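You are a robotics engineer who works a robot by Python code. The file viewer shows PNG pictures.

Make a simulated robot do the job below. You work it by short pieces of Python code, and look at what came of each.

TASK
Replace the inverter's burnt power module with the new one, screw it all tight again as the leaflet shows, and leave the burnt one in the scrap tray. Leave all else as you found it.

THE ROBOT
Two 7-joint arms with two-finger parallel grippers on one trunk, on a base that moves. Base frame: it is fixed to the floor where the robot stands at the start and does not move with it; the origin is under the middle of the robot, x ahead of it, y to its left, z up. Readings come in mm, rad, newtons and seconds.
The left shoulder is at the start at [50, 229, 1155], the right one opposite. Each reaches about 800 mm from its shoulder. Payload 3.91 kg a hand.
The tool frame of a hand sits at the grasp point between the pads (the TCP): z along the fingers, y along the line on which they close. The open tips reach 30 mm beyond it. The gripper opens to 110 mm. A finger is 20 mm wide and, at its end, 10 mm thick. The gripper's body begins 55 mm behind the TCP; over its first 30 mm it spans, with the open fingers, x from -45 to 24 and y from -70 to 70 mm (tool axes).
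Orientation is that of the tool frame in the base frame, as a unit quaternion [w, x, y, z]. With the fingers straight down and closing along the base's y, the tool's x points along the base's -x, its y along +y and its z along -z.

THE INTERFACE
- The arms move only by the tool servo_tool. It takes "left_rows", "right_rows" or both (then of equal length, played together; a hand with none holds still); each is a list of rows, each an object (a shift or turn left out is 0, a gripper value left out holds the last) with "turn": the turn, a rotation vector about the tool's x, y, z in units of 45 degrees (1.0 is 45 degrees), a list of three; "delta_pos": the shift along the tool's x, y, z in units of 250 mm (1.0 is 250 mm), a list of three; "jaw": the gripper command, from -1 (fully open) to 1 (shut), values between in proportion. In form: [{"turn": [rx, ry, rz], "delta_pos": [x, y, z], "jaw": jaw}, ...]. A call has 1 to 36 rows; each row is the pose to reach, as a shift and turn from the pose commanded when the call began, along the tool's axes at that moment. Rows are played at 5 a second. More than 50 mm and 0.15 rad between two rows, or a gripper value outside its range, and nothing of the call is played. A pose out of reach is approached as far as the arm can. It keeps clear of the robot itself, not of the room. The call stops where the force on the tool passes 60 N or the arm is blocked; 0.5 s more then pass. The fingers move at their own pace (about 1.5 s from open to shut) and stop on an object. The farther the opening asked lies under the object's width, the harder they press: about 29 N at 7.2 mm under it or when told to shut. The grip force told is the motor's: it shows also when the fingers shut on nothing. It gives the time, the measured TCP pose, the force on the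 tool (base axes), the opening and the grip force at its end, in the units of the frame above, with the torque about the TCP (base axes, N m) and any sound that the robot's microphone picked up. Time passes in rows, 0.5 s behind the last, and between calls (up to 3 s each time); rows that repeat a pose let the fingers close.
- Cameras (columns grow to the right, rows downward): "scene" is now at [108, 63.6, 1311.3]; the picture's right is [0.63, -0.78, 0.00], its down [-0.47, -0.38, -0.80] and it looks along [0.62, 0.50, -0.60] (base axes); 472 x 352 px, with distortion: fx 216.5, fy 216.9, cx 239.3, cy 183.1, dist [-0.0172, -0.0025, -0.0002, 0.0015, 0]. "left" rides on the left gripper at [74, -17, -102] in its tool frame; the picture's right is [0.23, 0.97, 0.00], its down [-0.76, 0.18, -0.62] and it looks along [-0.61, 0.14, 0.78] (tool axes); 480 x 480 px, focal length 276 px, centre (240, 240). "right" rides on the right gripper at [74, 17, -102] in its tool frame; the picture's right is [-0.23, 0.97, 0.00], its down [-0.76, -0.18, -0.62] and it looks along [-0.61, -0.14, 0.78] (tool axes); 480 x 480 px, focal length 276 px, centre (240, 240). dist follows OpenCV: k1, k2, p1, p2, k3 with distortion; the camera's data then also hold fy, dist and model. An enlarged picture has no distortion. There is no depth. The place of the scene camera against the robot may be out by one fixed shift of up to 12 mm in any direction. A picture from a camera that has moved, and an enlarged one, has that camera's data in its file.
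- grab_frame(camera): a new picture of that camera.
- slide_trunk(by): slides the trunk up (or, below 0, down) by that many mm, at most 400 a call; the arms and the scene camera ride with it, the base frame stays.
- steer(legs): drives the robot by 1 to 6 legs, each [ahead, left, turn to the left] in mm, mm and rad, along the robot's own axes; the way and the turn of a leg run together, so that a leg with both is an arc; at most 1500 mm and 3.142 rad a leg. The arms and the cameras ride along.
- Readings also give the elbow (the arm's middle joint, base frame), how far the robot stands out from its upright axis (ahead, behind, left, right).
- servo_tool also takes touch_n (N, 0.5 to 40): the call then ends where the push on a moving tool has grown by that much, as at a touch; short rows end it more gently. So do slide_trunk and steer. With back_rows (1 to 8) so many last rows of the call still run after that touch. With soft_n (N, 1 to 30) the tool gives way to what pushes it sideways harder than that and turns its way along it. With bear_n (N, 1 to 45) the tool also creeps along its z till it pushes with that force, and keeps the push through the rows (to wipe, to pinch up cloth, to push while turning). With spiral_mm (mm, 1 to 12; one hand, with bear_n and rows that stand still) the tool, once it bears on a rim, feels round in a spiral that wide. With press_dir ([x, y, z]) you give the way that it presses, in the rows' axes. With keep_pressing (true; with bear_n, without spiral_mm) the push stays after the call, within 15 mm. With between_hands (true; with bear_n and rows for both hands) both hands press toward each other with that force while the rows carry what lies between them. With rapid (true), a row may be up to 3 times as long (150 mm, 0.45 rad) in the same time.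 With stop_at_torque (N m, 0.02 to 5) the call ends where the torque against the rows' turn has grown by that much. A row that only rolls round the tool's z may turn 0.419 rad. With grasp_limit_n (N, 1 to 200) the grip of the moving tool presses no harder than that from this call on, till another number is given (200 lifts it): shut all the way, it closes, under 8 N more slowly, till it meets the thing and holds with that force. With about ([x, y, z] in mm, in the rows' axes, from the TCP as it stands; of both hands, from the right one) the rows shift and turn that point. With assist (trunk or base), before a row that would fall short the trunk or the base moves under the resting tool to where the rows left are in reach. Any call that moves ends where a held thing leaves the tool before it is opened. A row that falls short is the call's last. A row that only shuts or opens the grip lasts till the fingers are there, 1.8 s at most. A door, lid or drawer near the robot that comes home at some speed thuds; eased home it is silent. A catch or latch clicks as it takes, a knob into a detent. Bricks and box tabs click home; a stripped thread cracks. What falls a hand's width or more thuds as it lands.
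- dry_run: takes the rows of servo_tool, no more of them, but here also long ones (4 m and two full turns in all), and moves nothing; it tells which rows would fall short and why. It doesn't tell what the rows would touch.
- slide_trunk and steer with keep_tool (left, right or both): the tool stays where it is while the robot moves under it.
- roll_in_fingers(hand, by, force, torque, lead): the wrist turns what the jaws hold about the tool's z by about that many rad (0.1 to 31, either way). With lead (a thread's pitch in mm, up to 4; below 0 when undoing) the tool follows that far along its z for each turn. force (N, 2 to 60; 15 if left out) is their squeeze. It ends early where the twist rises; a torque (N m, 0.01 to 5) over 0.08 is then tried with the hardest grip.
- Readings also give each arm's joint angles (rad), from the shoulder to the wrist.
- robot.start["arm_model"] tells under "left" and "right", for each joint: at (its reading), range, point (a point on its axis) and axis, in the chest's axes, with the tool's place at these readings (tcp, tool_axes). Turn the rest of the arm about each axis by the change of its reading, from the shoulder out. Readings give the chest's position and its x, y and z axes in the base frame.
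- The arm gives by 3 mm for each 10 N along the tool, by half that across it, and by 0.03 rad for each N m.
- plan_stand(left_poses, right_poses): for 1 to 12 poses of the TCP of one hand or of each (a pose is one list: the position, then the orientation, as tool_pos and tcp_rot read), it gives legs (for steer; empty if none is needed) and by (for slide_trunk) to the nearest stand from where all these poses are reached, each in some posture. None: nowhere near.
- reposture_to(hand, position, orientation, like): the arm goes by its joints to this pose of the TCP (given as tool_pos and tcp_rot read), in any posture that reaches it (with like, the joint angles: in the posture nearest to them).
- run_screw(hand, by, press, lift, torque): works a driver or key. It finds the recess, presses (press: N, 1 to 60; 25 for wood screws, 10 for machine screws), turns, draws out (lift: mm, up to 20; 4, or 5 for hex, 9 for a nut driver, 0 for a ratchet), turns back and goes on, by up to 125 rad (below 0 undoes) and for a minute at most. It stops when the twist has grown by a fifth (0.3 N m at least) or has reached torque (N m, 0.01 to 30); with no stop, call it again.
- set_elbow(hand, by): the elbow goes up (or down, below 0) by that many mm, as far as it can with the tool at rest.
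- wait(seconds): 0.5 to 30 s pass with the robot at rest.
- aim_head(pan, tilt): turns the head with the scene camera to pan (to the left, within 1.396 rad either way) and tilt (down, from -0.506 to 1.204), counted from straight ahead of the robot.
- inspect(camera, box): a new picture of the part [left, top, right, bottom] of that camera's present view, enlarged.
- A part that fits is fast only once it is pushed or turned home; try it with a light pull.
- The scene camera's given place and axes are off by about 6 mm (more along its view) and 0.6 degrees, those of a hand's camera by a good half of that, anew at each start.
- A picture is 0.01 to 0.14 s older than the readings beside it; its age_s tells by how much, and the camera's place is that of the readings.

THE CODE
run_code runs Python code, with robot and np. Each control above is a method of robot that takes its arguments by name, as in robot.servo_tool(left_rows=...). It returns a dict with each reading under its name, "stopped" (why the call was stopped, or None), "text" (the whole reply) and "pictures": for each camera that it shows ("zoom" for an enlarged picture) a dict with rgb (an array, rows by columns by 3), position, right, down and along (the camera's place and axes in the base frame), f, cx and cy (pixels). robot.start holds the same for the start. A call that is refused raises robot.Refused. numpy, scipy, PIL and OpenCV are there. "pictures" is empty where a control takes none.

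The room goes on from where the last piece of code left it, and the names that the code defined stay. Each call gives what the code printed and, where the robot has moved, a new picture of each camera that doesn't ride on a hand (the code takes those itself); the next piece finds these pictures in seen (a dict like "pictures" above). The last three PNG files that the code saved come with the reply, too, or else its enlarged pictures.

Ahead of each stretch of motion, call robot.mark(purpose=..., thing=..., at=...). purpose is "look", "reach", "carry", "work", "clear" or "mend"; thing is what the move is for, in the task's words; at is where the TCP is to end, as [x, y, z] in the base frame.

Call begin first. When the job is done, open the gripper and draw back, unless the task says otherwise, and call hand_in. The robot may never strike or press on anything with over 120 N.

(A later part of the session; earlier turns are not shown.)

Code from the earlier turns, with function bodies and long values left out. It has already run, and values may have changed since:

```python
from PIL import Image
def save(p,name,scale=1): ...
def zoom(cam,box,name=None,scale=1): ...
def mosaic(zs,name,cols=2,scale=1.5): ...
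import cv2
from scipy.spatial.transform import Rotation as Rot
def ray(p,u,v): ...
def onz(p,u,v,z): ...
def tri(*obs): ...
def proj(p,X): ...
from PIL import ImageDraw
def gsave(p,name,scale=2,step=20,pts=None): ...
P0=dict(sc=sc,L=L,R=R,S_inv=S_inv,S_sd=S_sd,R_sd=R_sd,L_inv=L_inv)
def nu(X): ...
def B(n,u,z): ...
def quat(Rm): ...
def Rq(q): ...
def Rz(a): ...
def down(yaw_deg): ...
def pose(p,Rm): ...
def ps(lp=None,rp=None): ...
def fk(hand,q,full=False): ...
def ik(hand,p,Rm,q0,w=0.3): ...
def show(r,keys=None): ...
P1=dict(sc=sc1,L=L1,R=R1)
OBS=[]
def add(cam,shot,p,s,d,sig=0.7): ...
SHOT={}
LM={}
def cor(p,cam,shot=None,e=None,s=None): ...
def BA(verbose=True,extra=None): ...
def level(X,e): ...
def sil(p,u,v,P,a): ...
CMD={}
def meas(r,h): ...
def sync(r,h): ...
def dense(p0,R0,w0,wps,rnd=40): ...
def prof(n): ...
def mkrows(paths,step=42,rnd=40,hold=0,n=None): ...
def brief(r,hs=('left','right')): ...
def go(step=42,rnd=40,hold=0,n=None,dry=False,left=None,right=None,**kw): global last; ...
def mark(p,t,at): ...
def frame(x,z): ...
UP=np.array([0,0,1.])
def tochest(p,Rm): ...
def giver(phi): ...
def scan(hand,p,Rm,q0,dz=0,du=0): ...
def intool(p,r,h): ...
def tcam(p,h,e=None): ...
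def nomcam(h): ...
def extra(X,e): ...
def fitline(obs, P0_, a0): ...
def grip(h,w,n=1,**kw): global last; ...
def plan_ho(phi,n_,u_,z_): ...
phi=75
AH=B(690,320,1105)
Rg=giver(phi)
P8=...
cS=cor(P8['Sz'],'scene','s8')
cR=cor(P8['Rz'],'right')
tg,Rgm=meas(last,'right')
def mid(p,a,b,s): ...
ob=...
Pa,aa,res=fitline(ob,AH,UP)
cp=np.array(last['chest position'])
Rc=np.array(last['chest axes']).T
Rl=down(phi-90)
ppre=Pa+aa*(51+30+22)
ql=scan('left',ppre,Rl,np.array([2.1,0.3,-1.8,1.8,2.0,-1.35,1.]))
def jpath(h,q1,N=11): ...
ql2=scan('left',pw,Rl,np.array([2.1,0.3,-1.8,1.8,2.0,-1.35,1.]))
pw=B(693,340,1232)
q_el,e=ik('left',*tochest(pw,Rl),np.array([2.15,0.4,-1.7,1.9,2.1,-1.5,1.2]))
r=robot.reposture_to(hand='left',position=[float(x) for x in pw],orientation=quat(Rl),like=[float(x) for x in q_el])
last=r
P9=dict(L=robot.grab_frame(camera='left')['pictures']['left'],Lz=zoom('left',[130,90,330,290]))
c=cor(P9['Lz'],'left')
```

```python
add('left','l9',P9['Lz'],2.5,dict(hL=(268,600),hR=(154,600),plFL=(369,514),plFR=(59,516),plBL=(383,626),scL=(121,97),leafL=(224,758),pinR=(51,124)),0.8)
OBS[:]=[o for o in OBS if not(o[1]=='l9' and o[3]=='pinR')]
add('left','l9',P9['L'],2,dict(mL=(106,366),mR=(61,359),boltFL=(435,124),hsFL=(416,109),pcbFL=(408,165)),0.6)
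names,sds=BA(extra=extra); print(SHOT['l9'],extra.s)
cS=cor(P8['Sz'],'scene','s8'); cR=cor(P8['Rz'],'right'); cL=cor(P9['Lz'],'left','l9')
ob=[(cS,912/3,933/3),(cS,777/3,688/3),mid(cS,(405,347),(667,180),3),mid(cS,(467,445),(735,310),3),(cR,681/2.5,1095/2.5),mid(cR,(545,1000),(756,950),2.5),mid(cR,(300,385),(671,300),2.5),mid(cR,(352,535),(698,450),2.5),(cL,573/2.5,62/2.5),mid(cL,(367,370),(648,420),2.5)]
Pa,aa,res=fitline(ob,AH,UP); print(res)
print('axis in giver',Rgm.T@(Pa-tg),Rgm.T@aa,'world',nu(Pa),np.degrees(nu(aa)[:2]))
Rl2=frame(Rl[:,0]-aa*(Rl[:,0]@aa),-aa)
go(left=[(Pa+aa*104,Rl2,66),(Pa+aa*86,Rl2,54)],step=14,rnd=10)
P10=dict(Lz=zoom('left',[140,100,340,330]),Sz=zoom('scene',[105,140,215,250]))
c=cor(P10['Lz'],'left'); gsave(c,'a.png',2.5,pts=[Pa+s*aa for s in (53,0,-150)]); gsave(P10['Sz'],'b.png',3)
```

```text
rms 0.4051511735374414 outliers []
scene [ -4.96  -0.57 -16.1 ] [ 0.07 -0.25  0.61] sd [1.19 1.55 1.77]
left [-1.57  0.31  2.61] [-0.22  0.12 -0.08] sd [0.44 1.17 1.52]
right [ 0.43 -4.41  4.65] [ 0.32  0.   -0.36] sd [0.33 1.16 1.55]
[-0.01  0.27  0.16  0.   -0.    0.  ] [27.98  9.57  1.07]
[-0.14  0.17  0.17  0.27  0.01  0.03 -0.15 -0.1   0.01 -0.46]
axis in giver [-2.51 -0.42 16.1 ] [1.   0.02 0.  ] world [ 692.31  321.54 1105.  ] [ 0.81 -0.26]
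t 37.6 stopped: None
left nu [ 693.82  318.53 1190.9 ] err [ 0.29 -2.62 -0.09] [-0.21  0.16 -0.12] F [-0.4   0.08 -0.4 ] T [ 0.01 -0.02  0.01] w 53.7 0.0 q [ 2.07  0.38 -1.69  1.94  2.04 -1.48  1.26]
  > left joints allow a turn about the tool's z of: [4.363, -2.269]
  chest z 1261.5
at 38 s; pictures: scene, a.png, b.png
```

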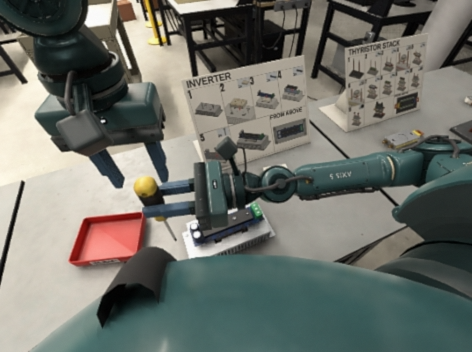

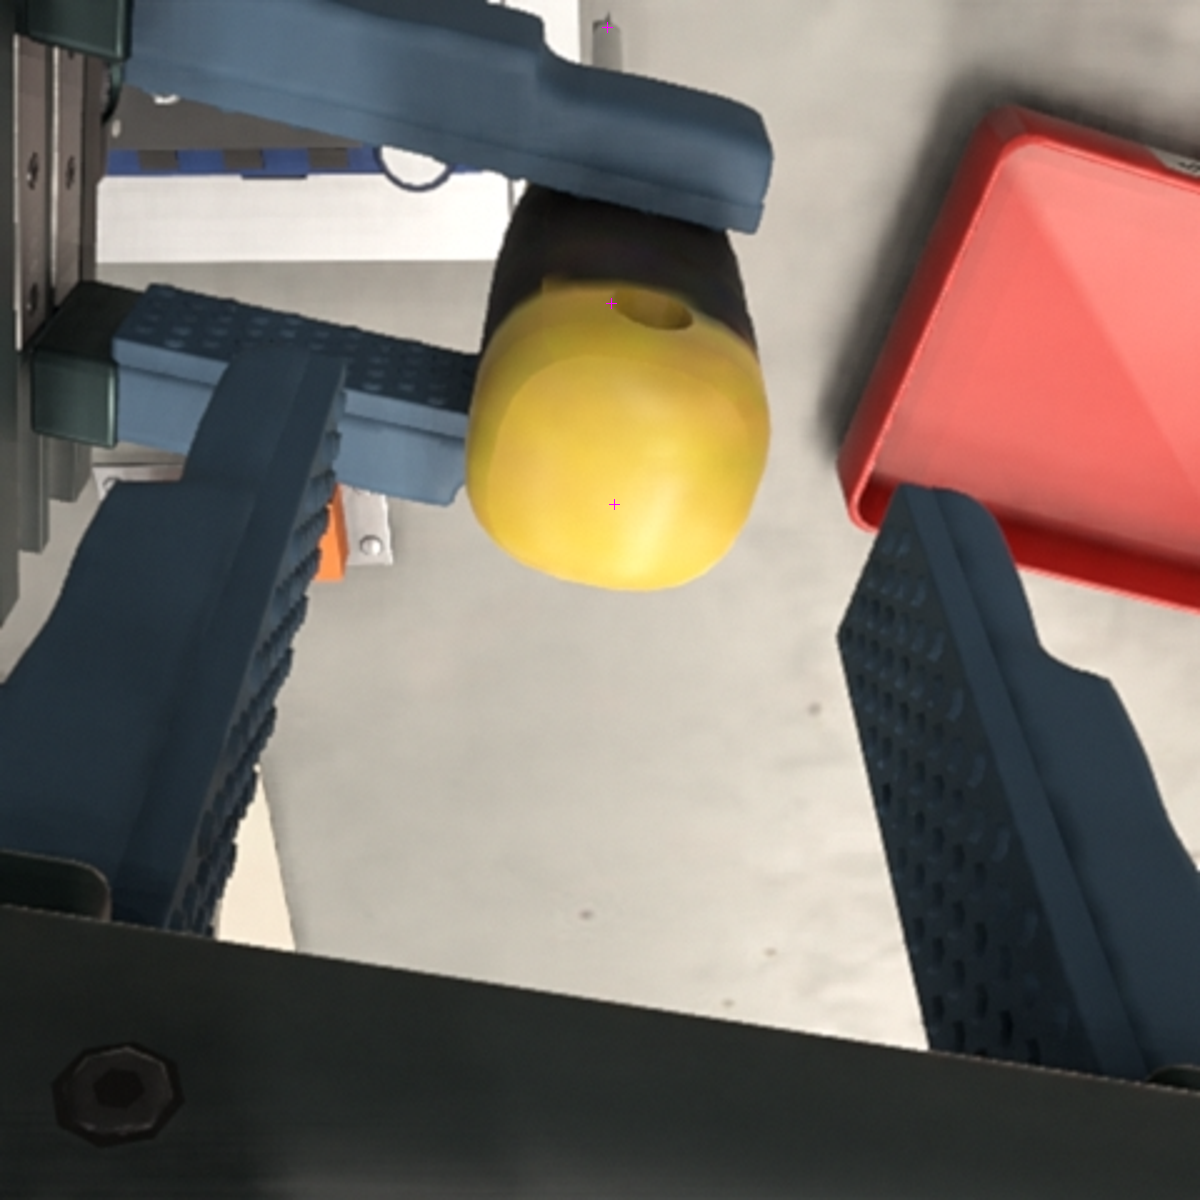

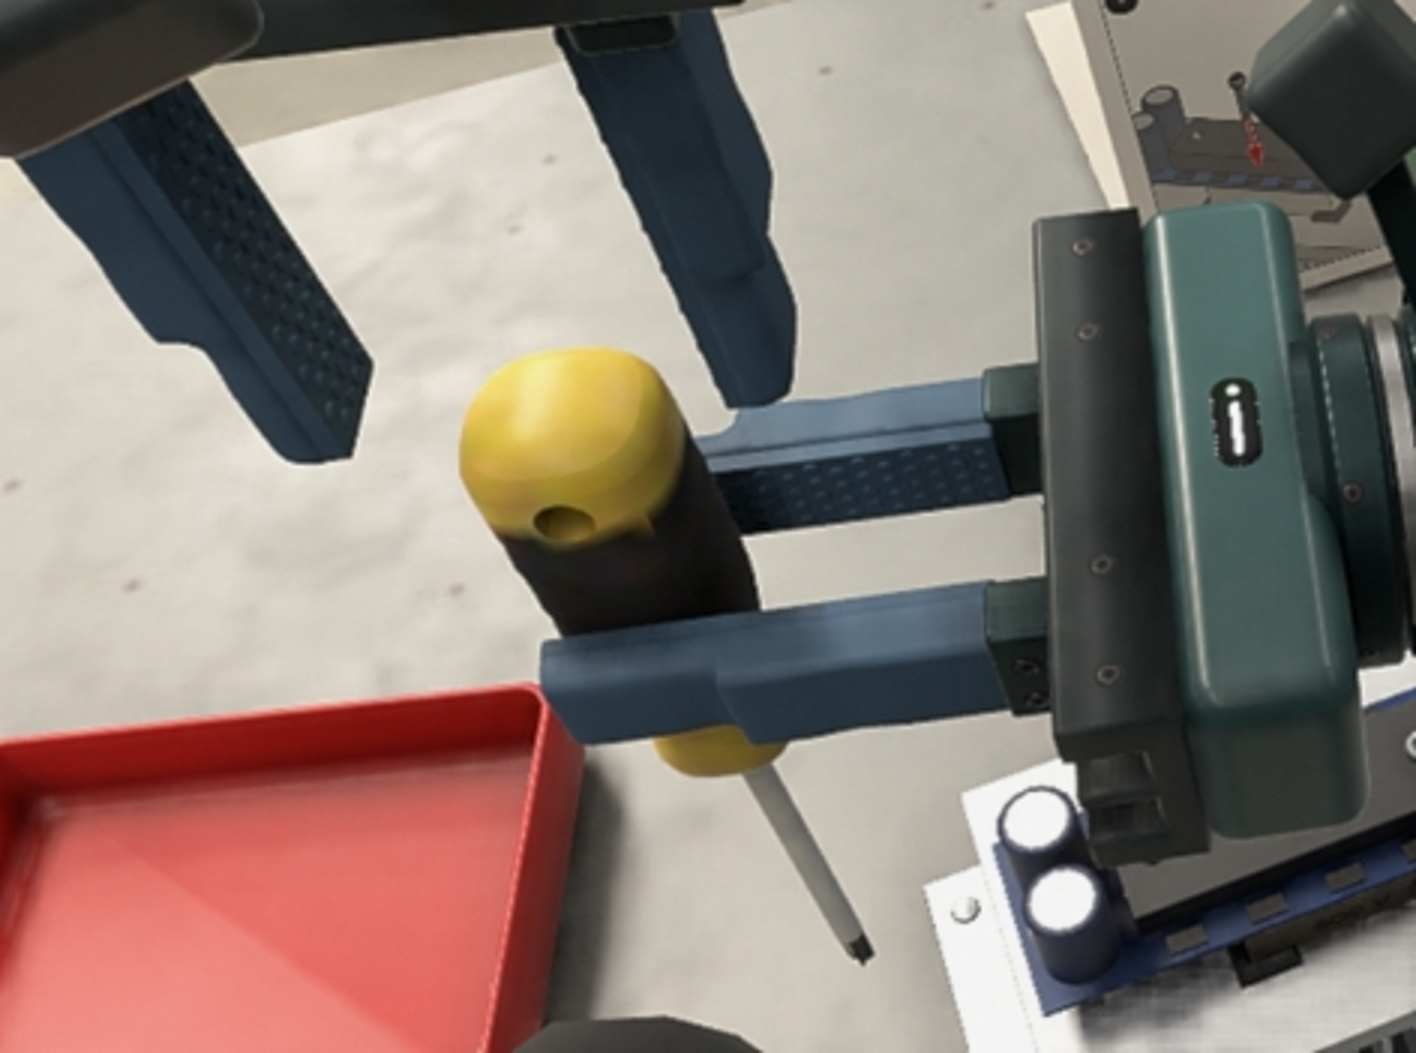

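```python
ct=tcam(P10['Lz'],'left')
tl,Rlm=meas(last,'left')
print('tip',onz(ct,608/2.5,26/2.5,236),'neck',onz(ct,607/2.5,36/2.5,222),'rear',onz(ct,616/2.5,503/2.5,33))
print('pred',Rlm.T@(Pa-150*aa-tl),Rlm.T@(Pa+53*aa-tl))
# giver's pad planes: top inner edges (z world 1115 -> tool z 76)
print('near pad edge',onz(ct,760/2.5,232/2.5,76),'far pad edge',onz(ct,115/2.5,340/2.5,76),onz(ct,467/2.5,414/2.5,76))
print('sil',[onz(ct,u/2.5,v/2.5,43) for u,v in((467,460),(770,420))])
cS=cor(P10['Sz'],'scene')
for uv,X in (((352,457),(9.6,28,28)),((373,365),(-9.6,28,28)),((728,405),(9.6,-28,28))):
    print(proj(cS,tl+Rlm@np.array(X))*3,uv)
print(proj(cS,Pa-150*aa)*3,proj(cS,Pa+53*aa)*3)
```

```text
tip [ -1.51   1.31 236.  ] neck [ -0.36   0.75 222.  ] rear [-1.94  1.21 33.  ]
pred [  0.17   3.17 235.92] [ 0.85  2.55 32.92]
near pad edge [15.06 15.66 76.  ] far pad edge [-17.4  -60.96  76.  ] [-17.22 -15.07  76.  ]
sil [array([ -6.01, -14.67,  43.  ]), array([ 6.33, 16.5 , 43.  ])]
[358.92 458.42] (352, 457)
[381.2 363.3] (373, 365)
[738.42 409.08] (728, 405)
[863.28 966.34] [551.62 412.58]
at 38 s; pictures: none, as the robot has not moved
```

```python
p0,R0=CMD['left']
go(left=[(p0+R0@np.array([-1.3,1.1,22]),None,50),(p0+R0@np.array([-1.3,1.1,67]),None,44)],step=16,rnd=8)
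if last['stopped'] is None and np.linalg.norm(last['left_wrist_force'])<4:
    grip('left',0); print('right F',last['right_wrist_force'],last['right_torque'])
P11=dict(Lz=zoom('left',[140,60,340,330]),Sz=zoom('scene',[105,140,215,250]))
gsave(P11['Lz'],'a.png',2); gsave(P11['Sz'],'b.png',2.5)
HAND=dict(right=meas(last,'right'),left=meas(last,'left'))
```

```text
t 39.2 stopped: None
left nu [ 694.66  320.02 1121.9 ] err [ 0.53 -2.17 -2.08] [-0.32  0.15 -0.12] F [-0.27  0.13 -0.2 ] T [-0.01 -0.    0.03] w 44.4 0.1 q [ 1.95  0.37 -1.78  2.01  1.89 -1.37  1.32]
  > left joints allow a turn about the tool's z of: [4.363, -2.269]
  chest z 1261.5
t 40.4 stopped: None
left nu [ 694.74  320.2  1121.8 ] err [ 0.62 -1.99 -2.18] [-0.08  0.05 -0.12] F [ 0.24 -1.12 -0.1 ] T [ 0.05 -0.03  0.01] w 31.4 29.0 q [ 1.96  0.37 -1.78  2.01  1.89 -1.37  1.32]
  > left joints allow a turn about the tool's z of: [4.363, -2.269]
  chest z 1261.5
right F [-0.5, 0.4, 1.4] [-0.05, -0.03, 0.01]
at 40 s; pictures: scene, a.png, b.png
```

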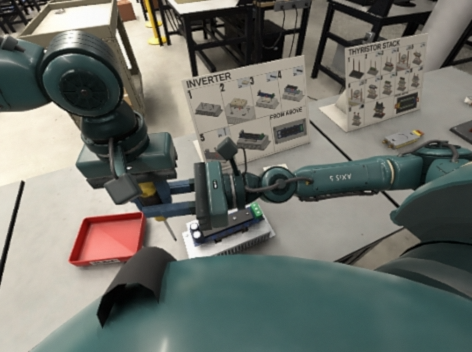

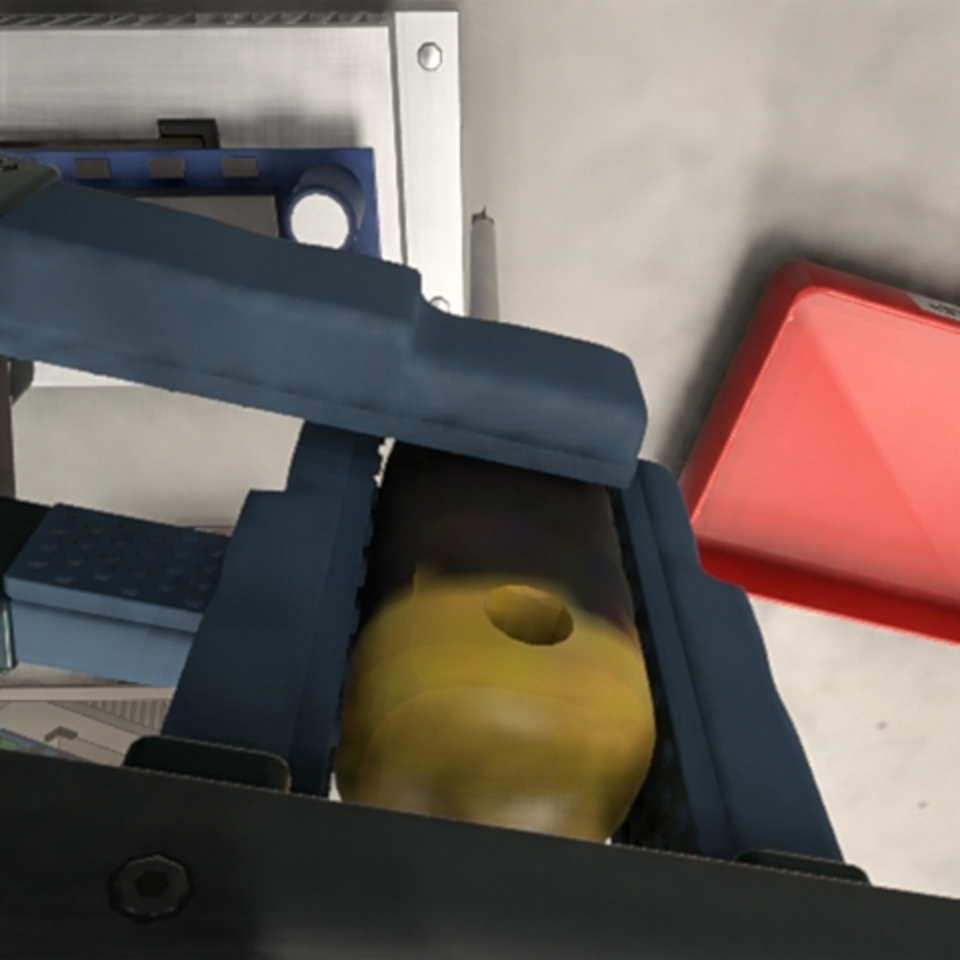

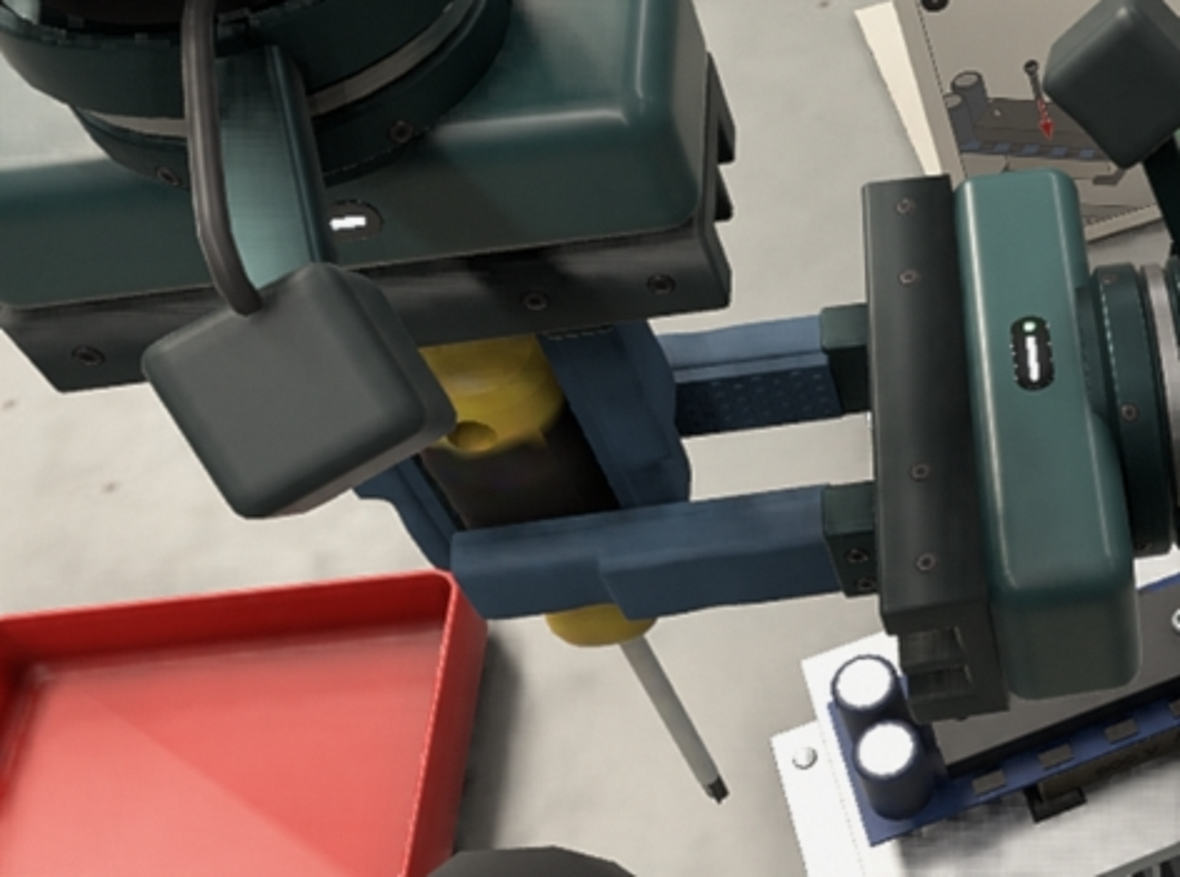

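```python
sync(last,'right'); CMD['right']=(CMD['right'][0],Rg)
p0,R0=CMD['right']
Rpark=Rot.from_rotvec(Rg[:,1]*np.radians(-20)).as_matrix()@Rg; print(nu(Rpark[:,2]))
ppark=B(670,10,1010)
rw=[(p0-90*Rg[:,2],Rg,66),(ppark,Rpark,70)]
mark('clear','screwdriver (right hand lets go)',ppark)
r=go(dry=True,right=rw,step=36)
grip('right',60)
print('left',last['left_grip_width'],last['left_wrist_force'])
go(right=rw,step=36)
P12=dict(Lz=zoom('left',[190,90,290,190]),Sz=zoom('scene',[135,190,213,248]),R=robot.grab_frame(camera='right')['pictures']['right'])
gsave(P12['Lz'],'a.png',2); gsave(P12['Sz'],'b.png',3); gsave(P12['R'],'c.png',2)
```

```text
[ 0.24  0.91 -0.34]
11 rows: every row is in reach
t 41.2 stopped: None
right nu [ 689.15  305.24 1107.5 ] err [ 0.9  -0.21  0.1 ] [ 0.29 -0.03 -0.05] F [-0.58 -0.28 -0.4 ] T [ 0.   -0.01 -0.03] w 60.0 0.1 q [ 0.76  0.88 -1.31  2.27 -1.23  0.02 -0.97]
  > right joints allow a turn about the tool's z of: [6.283, -3.665]
  chest z 1261.5
left 31.4 [-0.4, -1.0, -0.4]
t 44.2 stopped: None
right nu [ 669.46    9.65 1008.4 ] err [-0.54 -0.35 -1.6 ] [ 0.25 -0.31 -0.24] F [-0.05  0.36 -0.2 ] T [ 0.03 -0.01  0.02] w 75.1 0.1 q [-0.72  1.33  0.22  1.96 -0.53  0.9  -1.82]
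  > right joints allow a turn about the tool's z of: [5.061, -1.571]
  chest z 1260.2
at 44 s; pictures: scene, a.png, b.png, c.png
```

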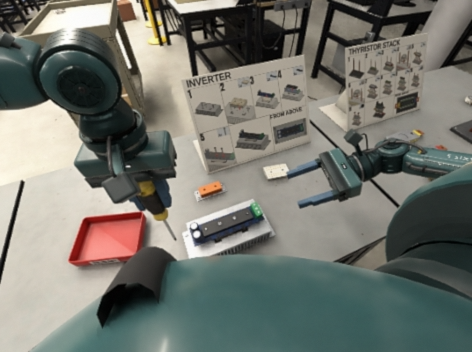

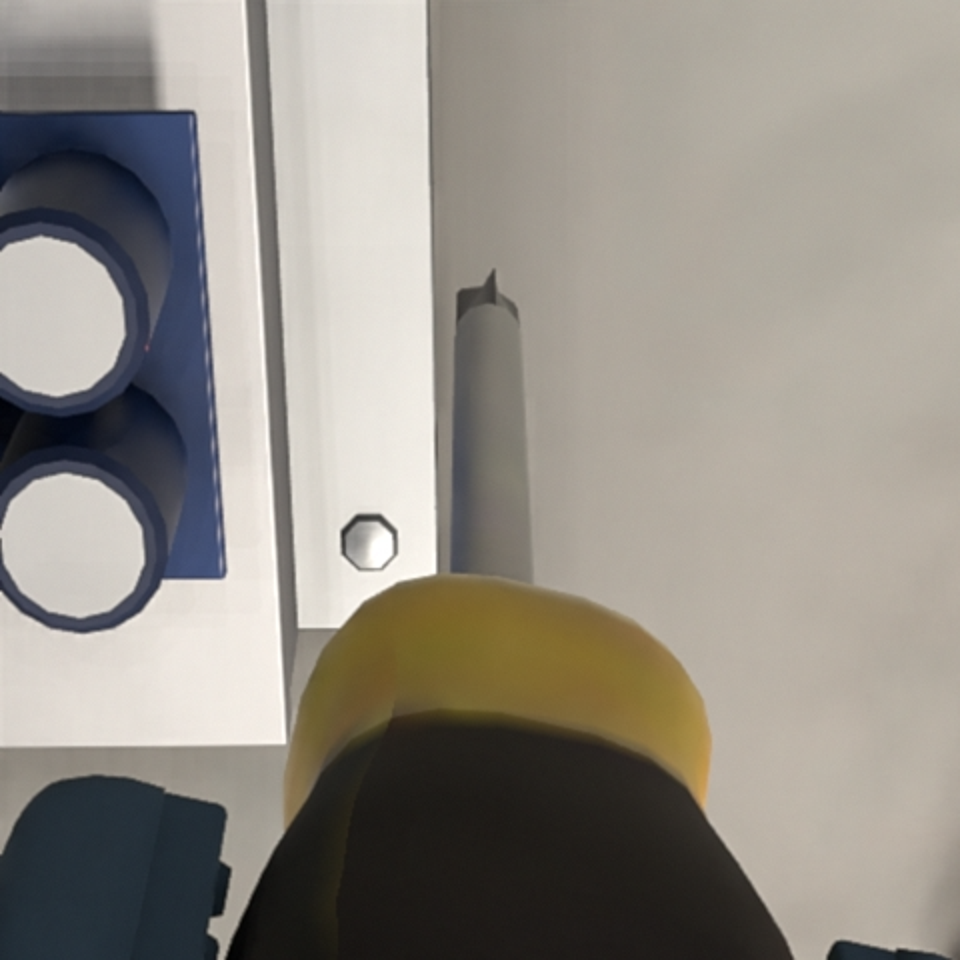

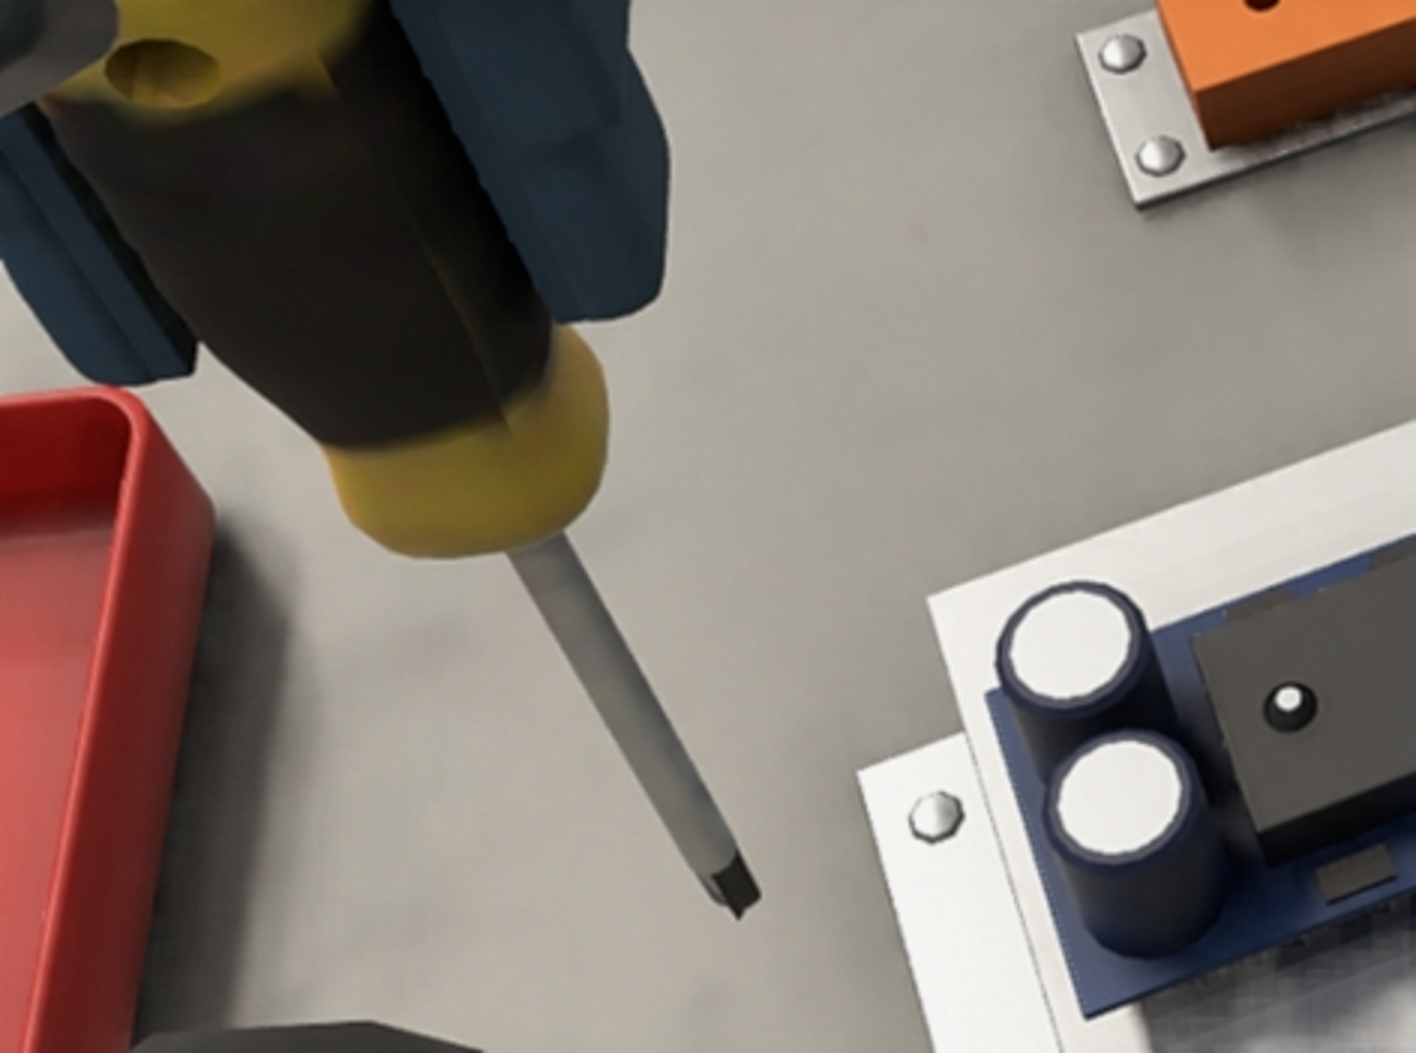

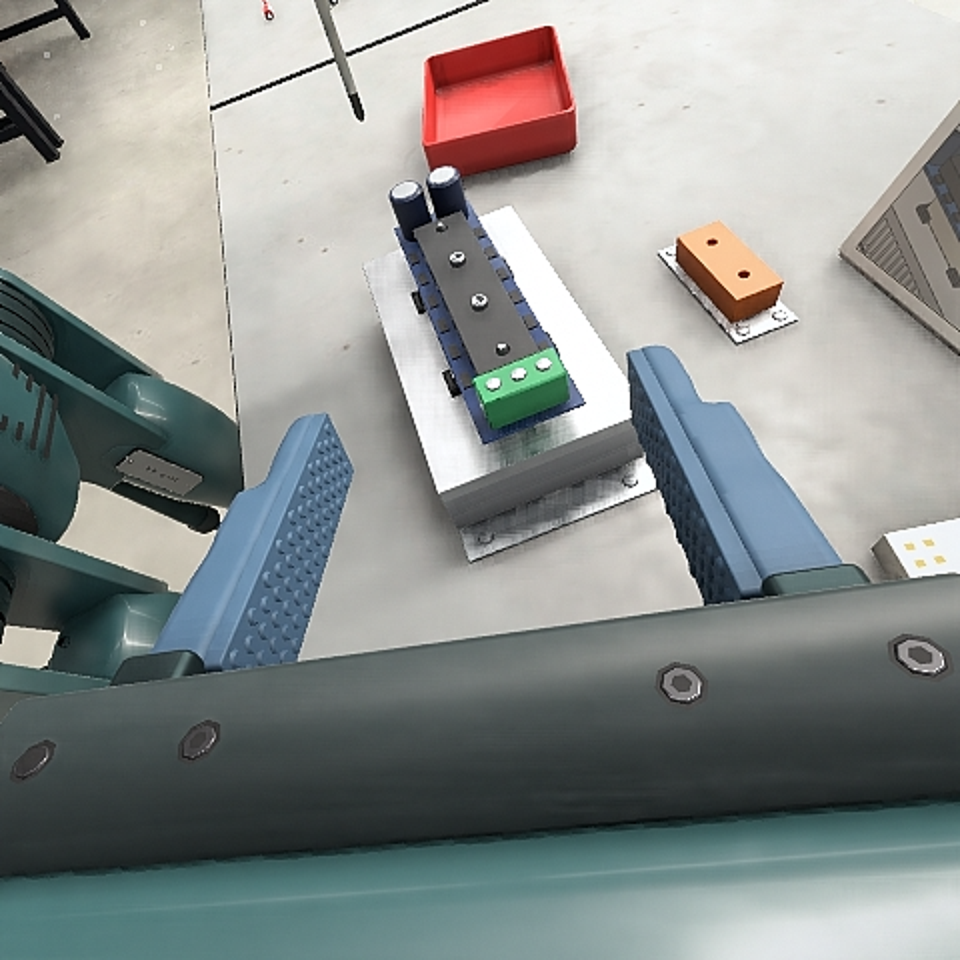

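```python
P12['Rz']=zoom('right',[160,30,300,200]); gsave(P12['Rz'],'a.png',3)
```

```text
at 44 s; pictures: a.png
```

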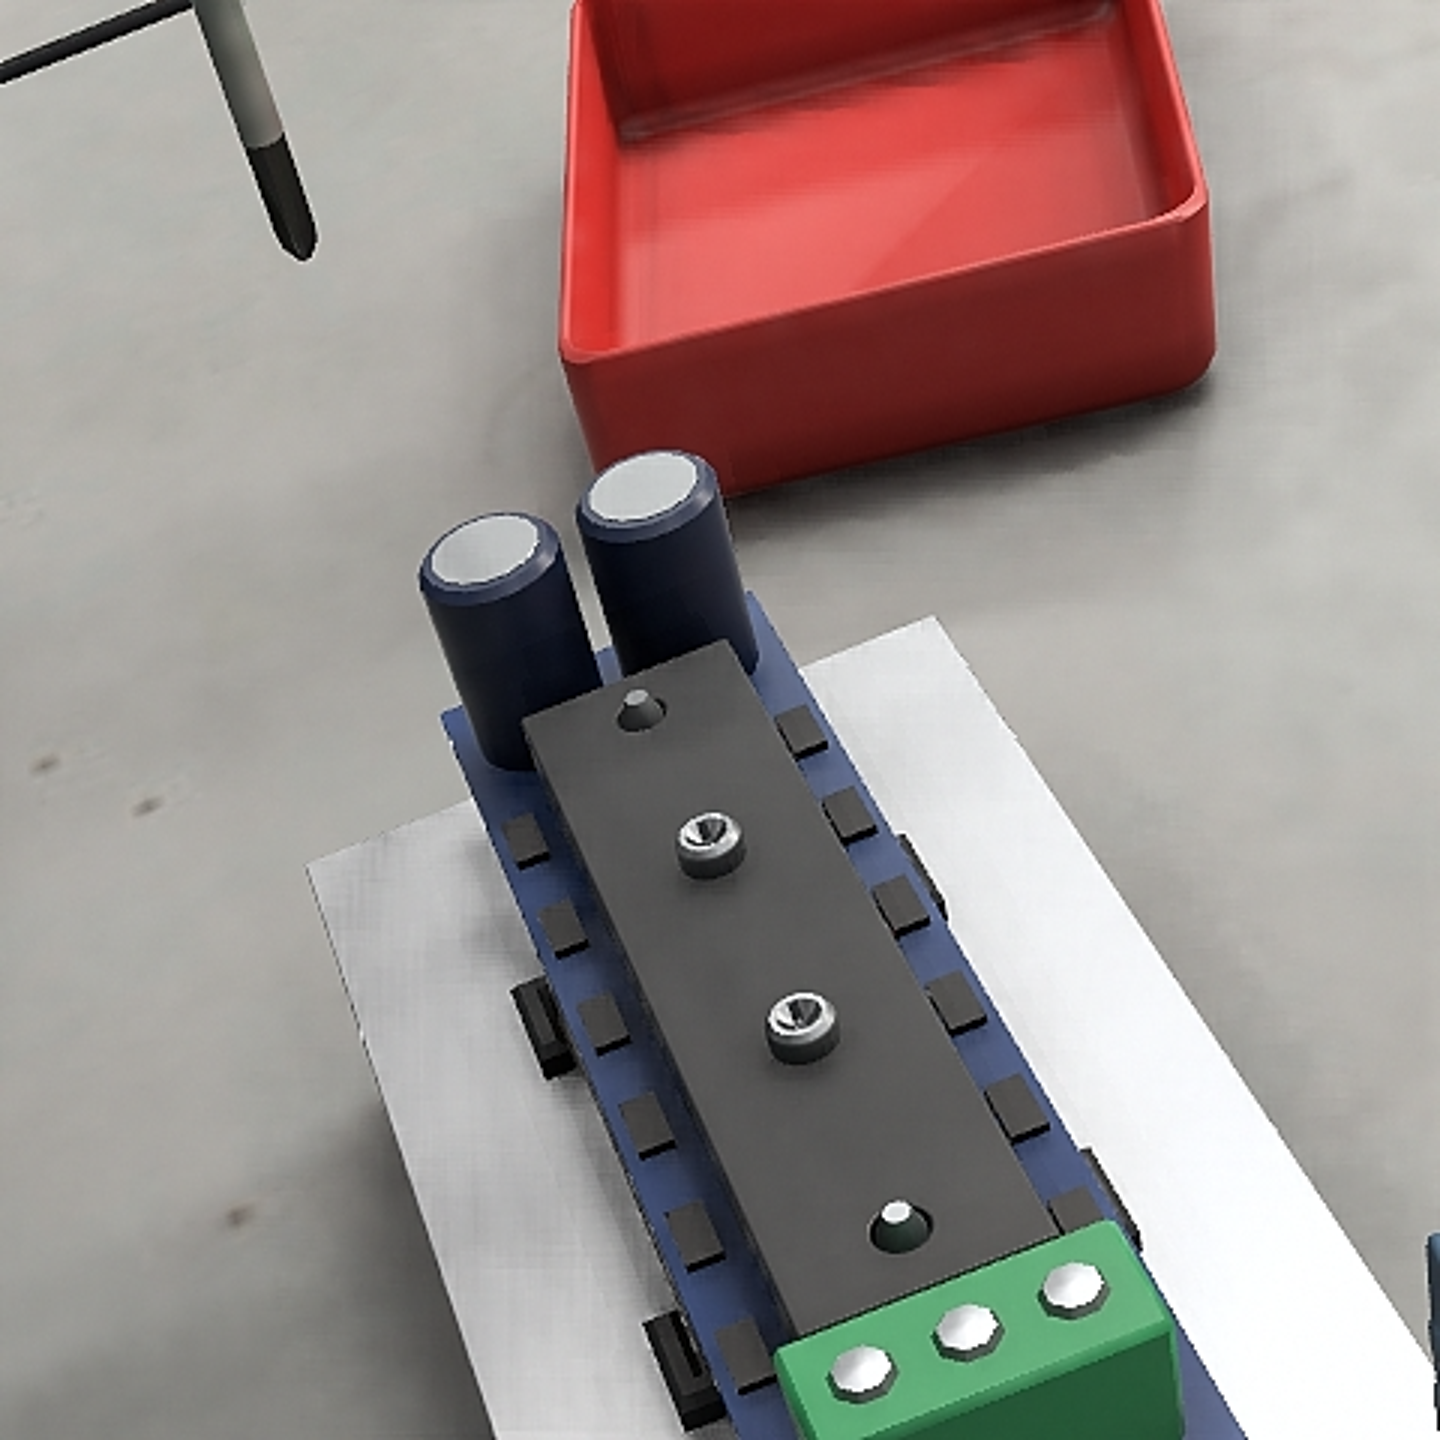

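```python
add('right','r12',P12['Rz'],3,dict(scL=(707,833),scR=(799,1015),pinL=(636,697),pinR=(896,1213),capF=(484,549),capB=(642,485),barFL=(523,719),barBL=(728,641),hsFL=(306,866),hsBL=(933,616),gF=(860,1367),gM=(966,1325),gB=(1072,1284),pcbFL=(442,715),sp1=(237,1216)))
add('right','r12',P12['R'],2,dict(hL=(712,242),hR=(744,274),hsFR=(441,495),baFR=(470,561),plFR=(738,342)))
add('scene','s12',P12['Sz'],3,dict(capF=(1118,797),capB=(1071,646),hsBL=(928,598),baBL=(857,773),pcbFL=(1087,1015),pcbBL=(986,694),pinL=(1288,698),plFL=(1138,205),plBL=(1076,37),barFL=(1259,831),barBL=(1194,638)))
add('left','l12',P12['Lz'],2,dict(pcbFL=(195,113),pcbBL=(226,578),hsBL=(286,744),capB=(72,545)),1.0)
names,sds=BA(extra=extra); print(SHOT['l12'],SHOT['r12'])
for n,s in zip(names,sds):
    if n in('scL','scR','hL','hR','sp2','pinL','pinR'): print(n,nu(LM[n]),s)
cR=cor(P12['Rz'],'right','r12'); cS=cor(P12['Sz'],'scene','s12'); cL=cor(P12['Lz'],'left','l12')
T,e=tri((cR,304/3,258/3),(cS,741/3,908/3),(cL,487/2,288/2)); print(nu(T),e)
ct=tcam(P12['Lz'],'left')
Rt=np.array([cL['right'],cL['down'],cL['along']]).T@np.array([ct['right'],ct['down'],ct['along']]); tt=cL['position']-Rt@ct['position']
print('tcp by cam',nu(tt),'read',nu(meas(last,'left')[0]),'tip in tool',Rt.T@(T-tt),'tilt',np.degrees(nu(Rt[:,2])[:2]),np.degrees(nu(meas(last,'left')[1][:,2])[:2]))
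ob=[(cS,722/3,875/3),(cS,537/3,545/3),(cL,488/2,320/2),(cL,492/2,575/2),(cR,264/3,141/3),(cR,212/3,3/3),(cor(P12['R'],'right','r12'),323/2,3/2)]
Pb,ab,res=fitline(ob,T,UP); print(res,'shank in tool',Rt.T@(Pb-tt),np.degrees(Rt.T@ab),np.degrees(nu(ab)))
```

```text
rms 0.4418694783643862 outliers []
scene [ -4.91  -0.7  -16.44] [ 0.04 -0.26  0.62] sd [1.03 1.1  1.24]
left [-1.53  0.5   2.88] [-0.2   0.12 -0.13] sd [0.41 0.76 0.95]
right [ 0.4  -4.17  4.9 ] [ 0.36  0.01 -0.35] sd [0.25 0.69 0.95]
[ 1.25 -0.06 -0.15 -0.   -0.    0.  ] [-0.53  0.26 -0.59 -0.    0.   -0.  ]
hL [868.76 208.33 863.23] [0.72 0.58 1.18]
hR [867.89 172.32 863.33] [0.71 0.56 1.16]
pinL [709.48 249.95 918.86] [0.5  0.5  1.01]
pinR [706.83 137.57 918.86] [0.47 0.48 0.98]
scL [708.76 213.88 919.84] [0.48 0.48 0.99]
scR [707.95 173.77 919.91] [0.47 0.48 0.98]
sp2 [803.21 -15.03 841.35] [0.65 0.57 1.09]
[690.57 321.6  956.35] [0.1, 0.36, 0.35]
tcp by cam [ 693.94  321.38 1123.49] read [ 693.36  320.09 1123.2 ] tip in tool [  0.56  -0.15 167.17] tilt [-0.96  0.07] [-1.09  0.04]
[-0.2  -0.18  0.15  0.22  0.37 -0.57  0.28] shank in tool [  1.13  -0.35 167.18] [ -1.39   0.55 -57.28] [ 2.44  0.09 57.24]
at 44 s; pictures: none, as the robot has not moved
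```

```python
TIP=np.array([0.6,-0.15,167.2])
CMD['left']=(tt.copy(),Rt.copy())
Rdr=down(-15)
def drv(P,h): return P+UP*h-Rdr@TIP
lw=[(drv(LM['scL'],34)+B(0,25,0),Rdr),(drv(LM['scL'],18),Rdr),(drv(LM['scL'],6),Rdr)]
go(dry=True,left=lw+[(drv(LM['scR'],6),Rdr),(drv(LM['scR'],-4),Rdr)],step=22,rnd=12)
mark('carry','screwdriver to the left screw',lw[-1][0])
go(left=lw,step=22,rnd=12)
def look_tip(P,name='a.png'):
    fr=robot.grab_frame(camera='right')['pictures']['right']; u,v=proj(cor(fr,'right'),P+UP*4)
    zr=zoom('right',[u-40,v-40,u+40,v+40])
    fs=robot.grab_frame(camera='scene')['pictures']['scene']; u,v=proj(cor(fs,'scene'),P+UP*4)
    zs=zoom('scene',[u-39,v-29,u+39,v+29])
    fl=robot.grab_frame(camera='left')['pictures']['left']; u,v=proj(cor(fl,'left'),P+UP*4)
    zl=zoom('left',[u-40,v-40,u+40,v+40])
    return zr,zs,zl
def crops(zs,cams,P,name,half=80,sc=3,pts=()):
    M=Image.new('RGB',(2*half*sc*len(zs),2*half*sc)); out=[]
    for k,(z,cam) in enumerate(zip(zs,cams)):
        c=cor(z,cam); u,v=proj(c,P).round().astype(int)
        im=Image.fromarray(np.asarray(z['rgb']).astype(np.uint8)).crop((u-half,v-half,u+half,v+half)).resize((2*half*sc,2*half*sc),Image.BICUBIC)
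        M.paste(im,(k*2*half*sc,0))
        q=dict(c); q['f']=c['f']*sc; q['cx']=(c['cx']-(u-half))*sc+k*2*half*sc; q['cy']=(c['cy']-(v-half))*sc; out.append(q)
    d=ImageDraw.Draw(M)
    for q in out:
        for X in pts:
            u,v=proj(q,X); d.line([u-4,v,u+4,v],fill=(255,0,255));d.line([u,v-4,u,v+4],fill=(255,0,255))
    M.save(name); return out
Z=look_tip(LM['scL']); Q=crops(Z,('right','scene','left'),LM['scL']+UP*4,'a.png',pts=[LM['scL'],LM['scL']+UP*6])
print([proj(q,LM['scL']) for q in Q])
```

```text
10 rows: every row is in reach
t 46.4 stopped: None
left nu [ 709.61  214.37 1094.2 ] err [0.23 0.5  1.16] [ 0.22  0.14 -0.12] F [-0.53 -0.19 -0.2 ] T [-0.01 -0.    0.01] w 31.4 29.3 q [ 1.89  0.02 -1.81  1.67  1.87 -1.33  1.34]
  > left joints allow a turn about the tool's z of: [4.363, -2.269]
  chest z 1260.2
[array([254.69, 294.76]), array([723.1 , 253.69]), array([1201. ,  217.5])]
at 46 s; pictures: scene, a.png
```

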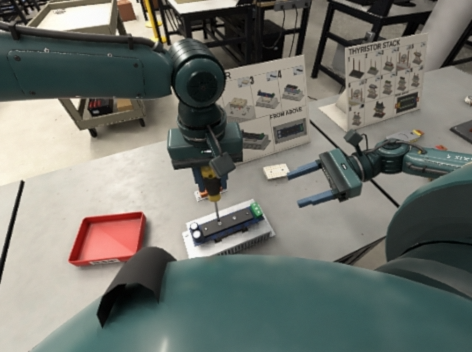

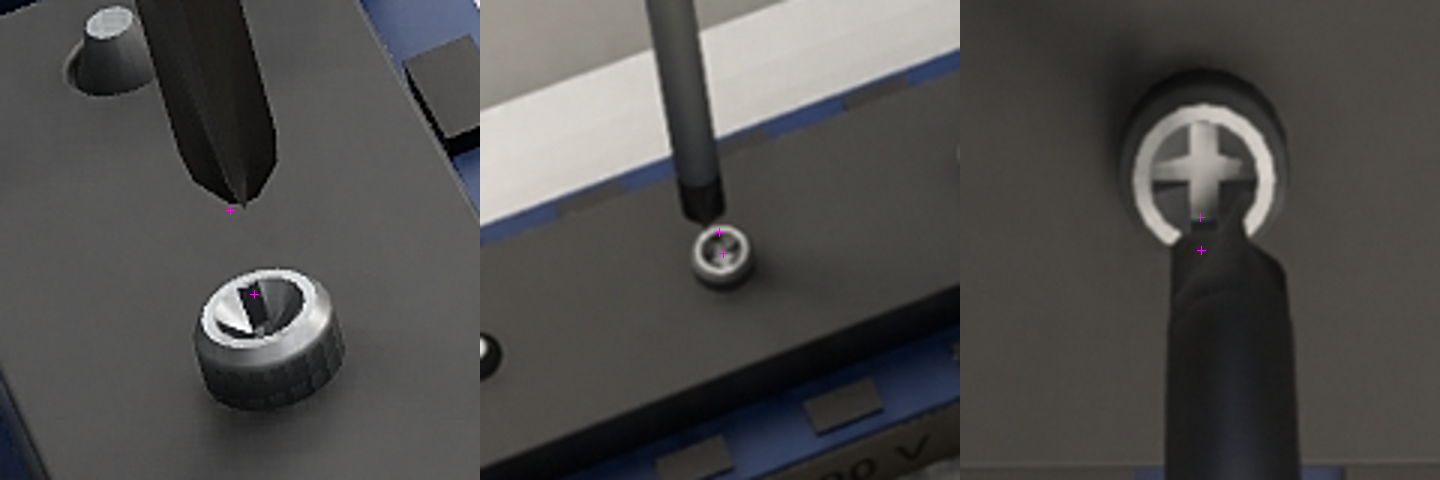

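```python
def rel(Q,P,ref,pt):
    qs=[]
    for q,r_ in zip(Q,ref):
        if r_ is None: qs.append(None); continue
        d=np.array(r_)-proj(q,P); q=dict(q); q['cx']+=d[0]; q['cy']+=d[1]; qs.append(q)
    X,e=tri(*[(q,*p) for q,p in zip(qs,pt) if p is not None]); return X-P,e
d,e=rel(Q,LM['scL'],[(260,308),(721,253),(1203,178)],[(243,207),(707,223),(1226,243)]); print(nu(d),e)
d2,e=rel(Q,LM['scL'],[(260,308),(721,253),(1203,178)],[(243,207),None,(1226,243)]); print(nu(d2),e)
```

```text
[1.26 0.97 6.5 ] [0.52, 0.34, 0.25]
[1.16 1.11 6.24] [0.36, 0.36]
at 46 s; pictures: none, as the robot has not moved
```

```python
p=P1['S_h']
src=np.float32([[265,465],[1416,133],[0,0],[0,0]])
zl=P0['sc']
im=np.asarray(P1['S_h']['rgb']).astype(np.uint8)
# rectify on the leaflet's plane from the first views
c=cor(P1['sc'],'scene','s1'); c0=cor(P0['sc'],'scene','s0')
TL=tri((c,432/2.5,92/2.5),(c0,638/2.5,210/2.5))[0]; BLc=LM['leafL']; BR=tri((c,795/2.5,296/2.5),(c0,872/2.5,416/2.5))[0]
print(nu(TL),nu(BLc),nu(BR))
ex=(BR-BLc)/np.linalg.norm(BR-BLc); ey=TL-BLc; ey-=ex*(ey@ex); H=np.linalg.norm(ey); ey/=H; print(H)
def rect(p,o,ex,ey,w,h,k):
    src=np.float32([proj(p,o+ex*a+ey*b)-0.5 for a,b in((0,h),(w,h),(w,0),(0,0))]); dst=np.float32([[0,0],[w*k,0],[w*k,h*k],[0,h*k]])-0.5
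    return cv2.warpPerspective(np.asarray(p['rgb']).astype(np.uint8),cv2.getPerspectiveTransform(src,dst),(int(w*k),int(h*k)),flags=cv2.INTER_CUBIC)
a=rect(cor(P1['S_h'],'scene','s1'),BLc,ex,ey,110,110,8); b=rect(cor(P1['R_h'],'right','r1'),BLc,ex,ey,110,110,8)
Image.fromarray(np.hstack([a,b])).save('a.png')
```

```text
[1083.35  170.39 1109.74] [942.32 175.32 841.94] [ 933.4  -246.44  844.74]
302.6848987631855
at 46 s; pictures: a.png
```

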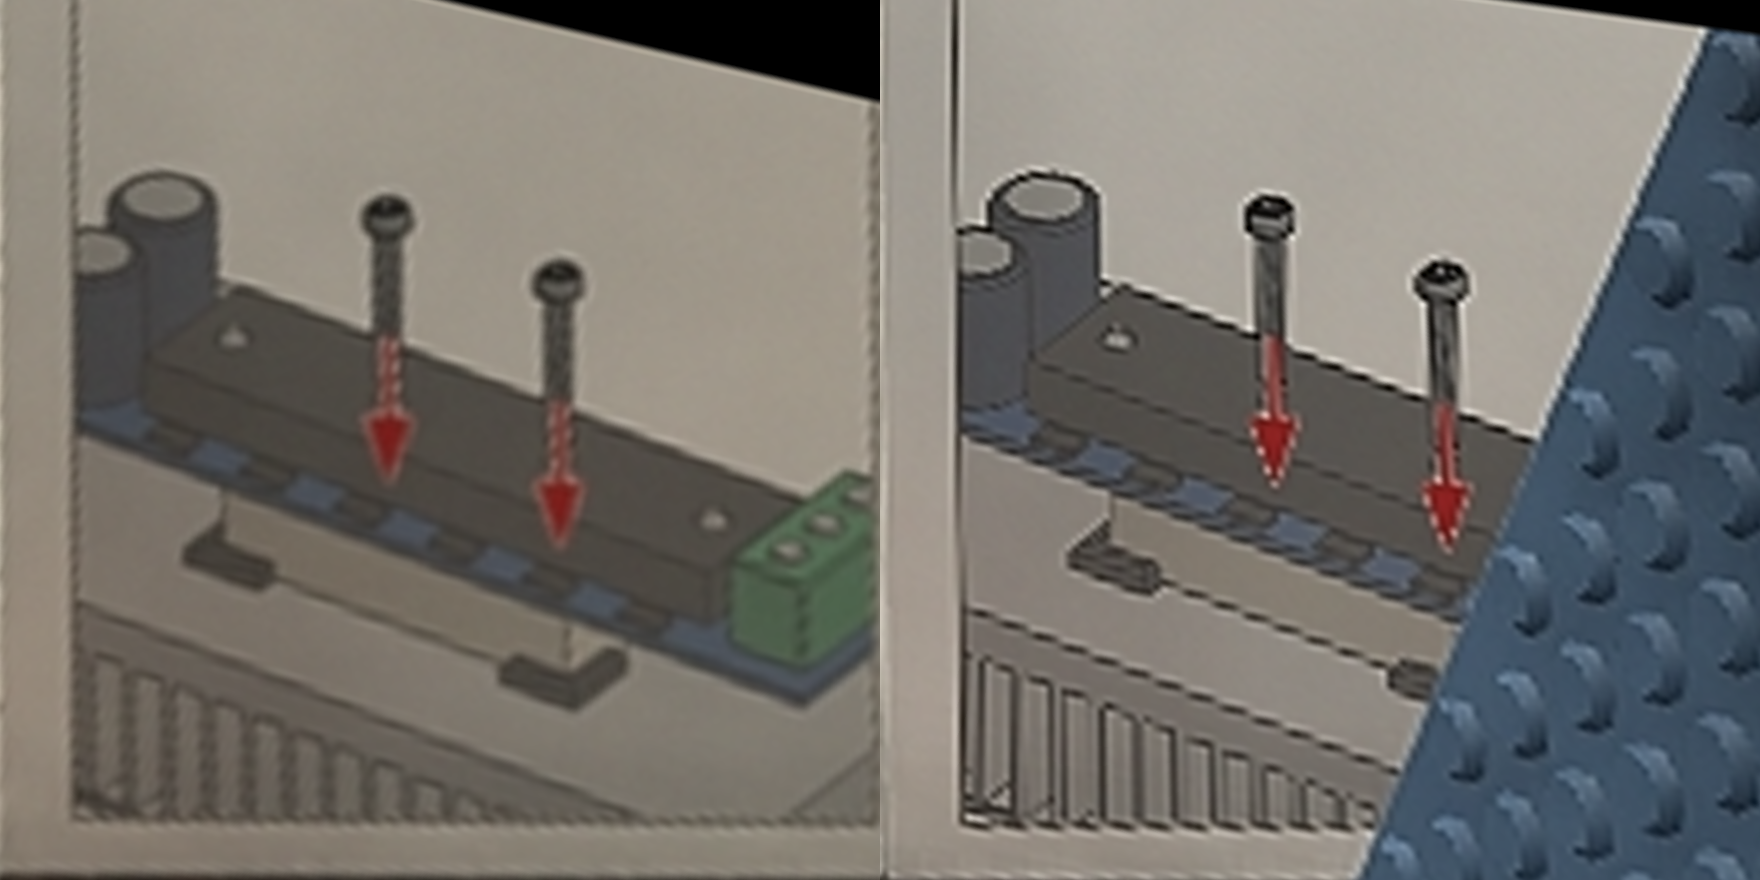

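```python
mark('work','left screw (undo)',CMD['left'][0]-UP*5)
go(left=[(CMD['left'][0]-B(1.2,1.05,1.5),None)],n=1)
DRV_L=(CMD['left'][0].copy(),CMD['left'][1].copy(),meas(last,'left')[0])
r=robot.run_screw(hand='left',by=-45,press=10,lift=4); last=r; brief(r,('left',))
Z=look_tip(LM['scL']); Q=crops(Z,('right','scene','left'),LM['scL']+UP*4,'a.png',half=120,sc=2,pts=[LM['scL']])
```

```text
t 47.2 stopped: None
left nu [ 708.46  213.82 1092.2 ] err [0.28 1.   0.66] [ 0.22  0.14 -0.12] F [-0.58  0.17  0.7 ] T [0.02 0.   0.01] w 31.4 28.5 q [ 1.89  0.01 -1.81  1.67  1.87 -1.32  1.34]
  > left joints allow a turn about the tool's z of: [4.363, -2.094]
  chest z 1260.2
t 101.8 stopped: None
left nu [ 706.49  213.66 1092.5 ] err [-1.69  0.84  0.96] [ 0.94 -0.66 81.85] F [-0.01  0.67 -1.3 ] T [ 0.    0.   -0.01] w 31.4 29.7 q [ 1.35 -0.01 -1.28  1.68  1.36 -1.89  2.81]
  > turned: -14.05
  chest z 1259.7
at 102 s; pictures: scene, a.png
```

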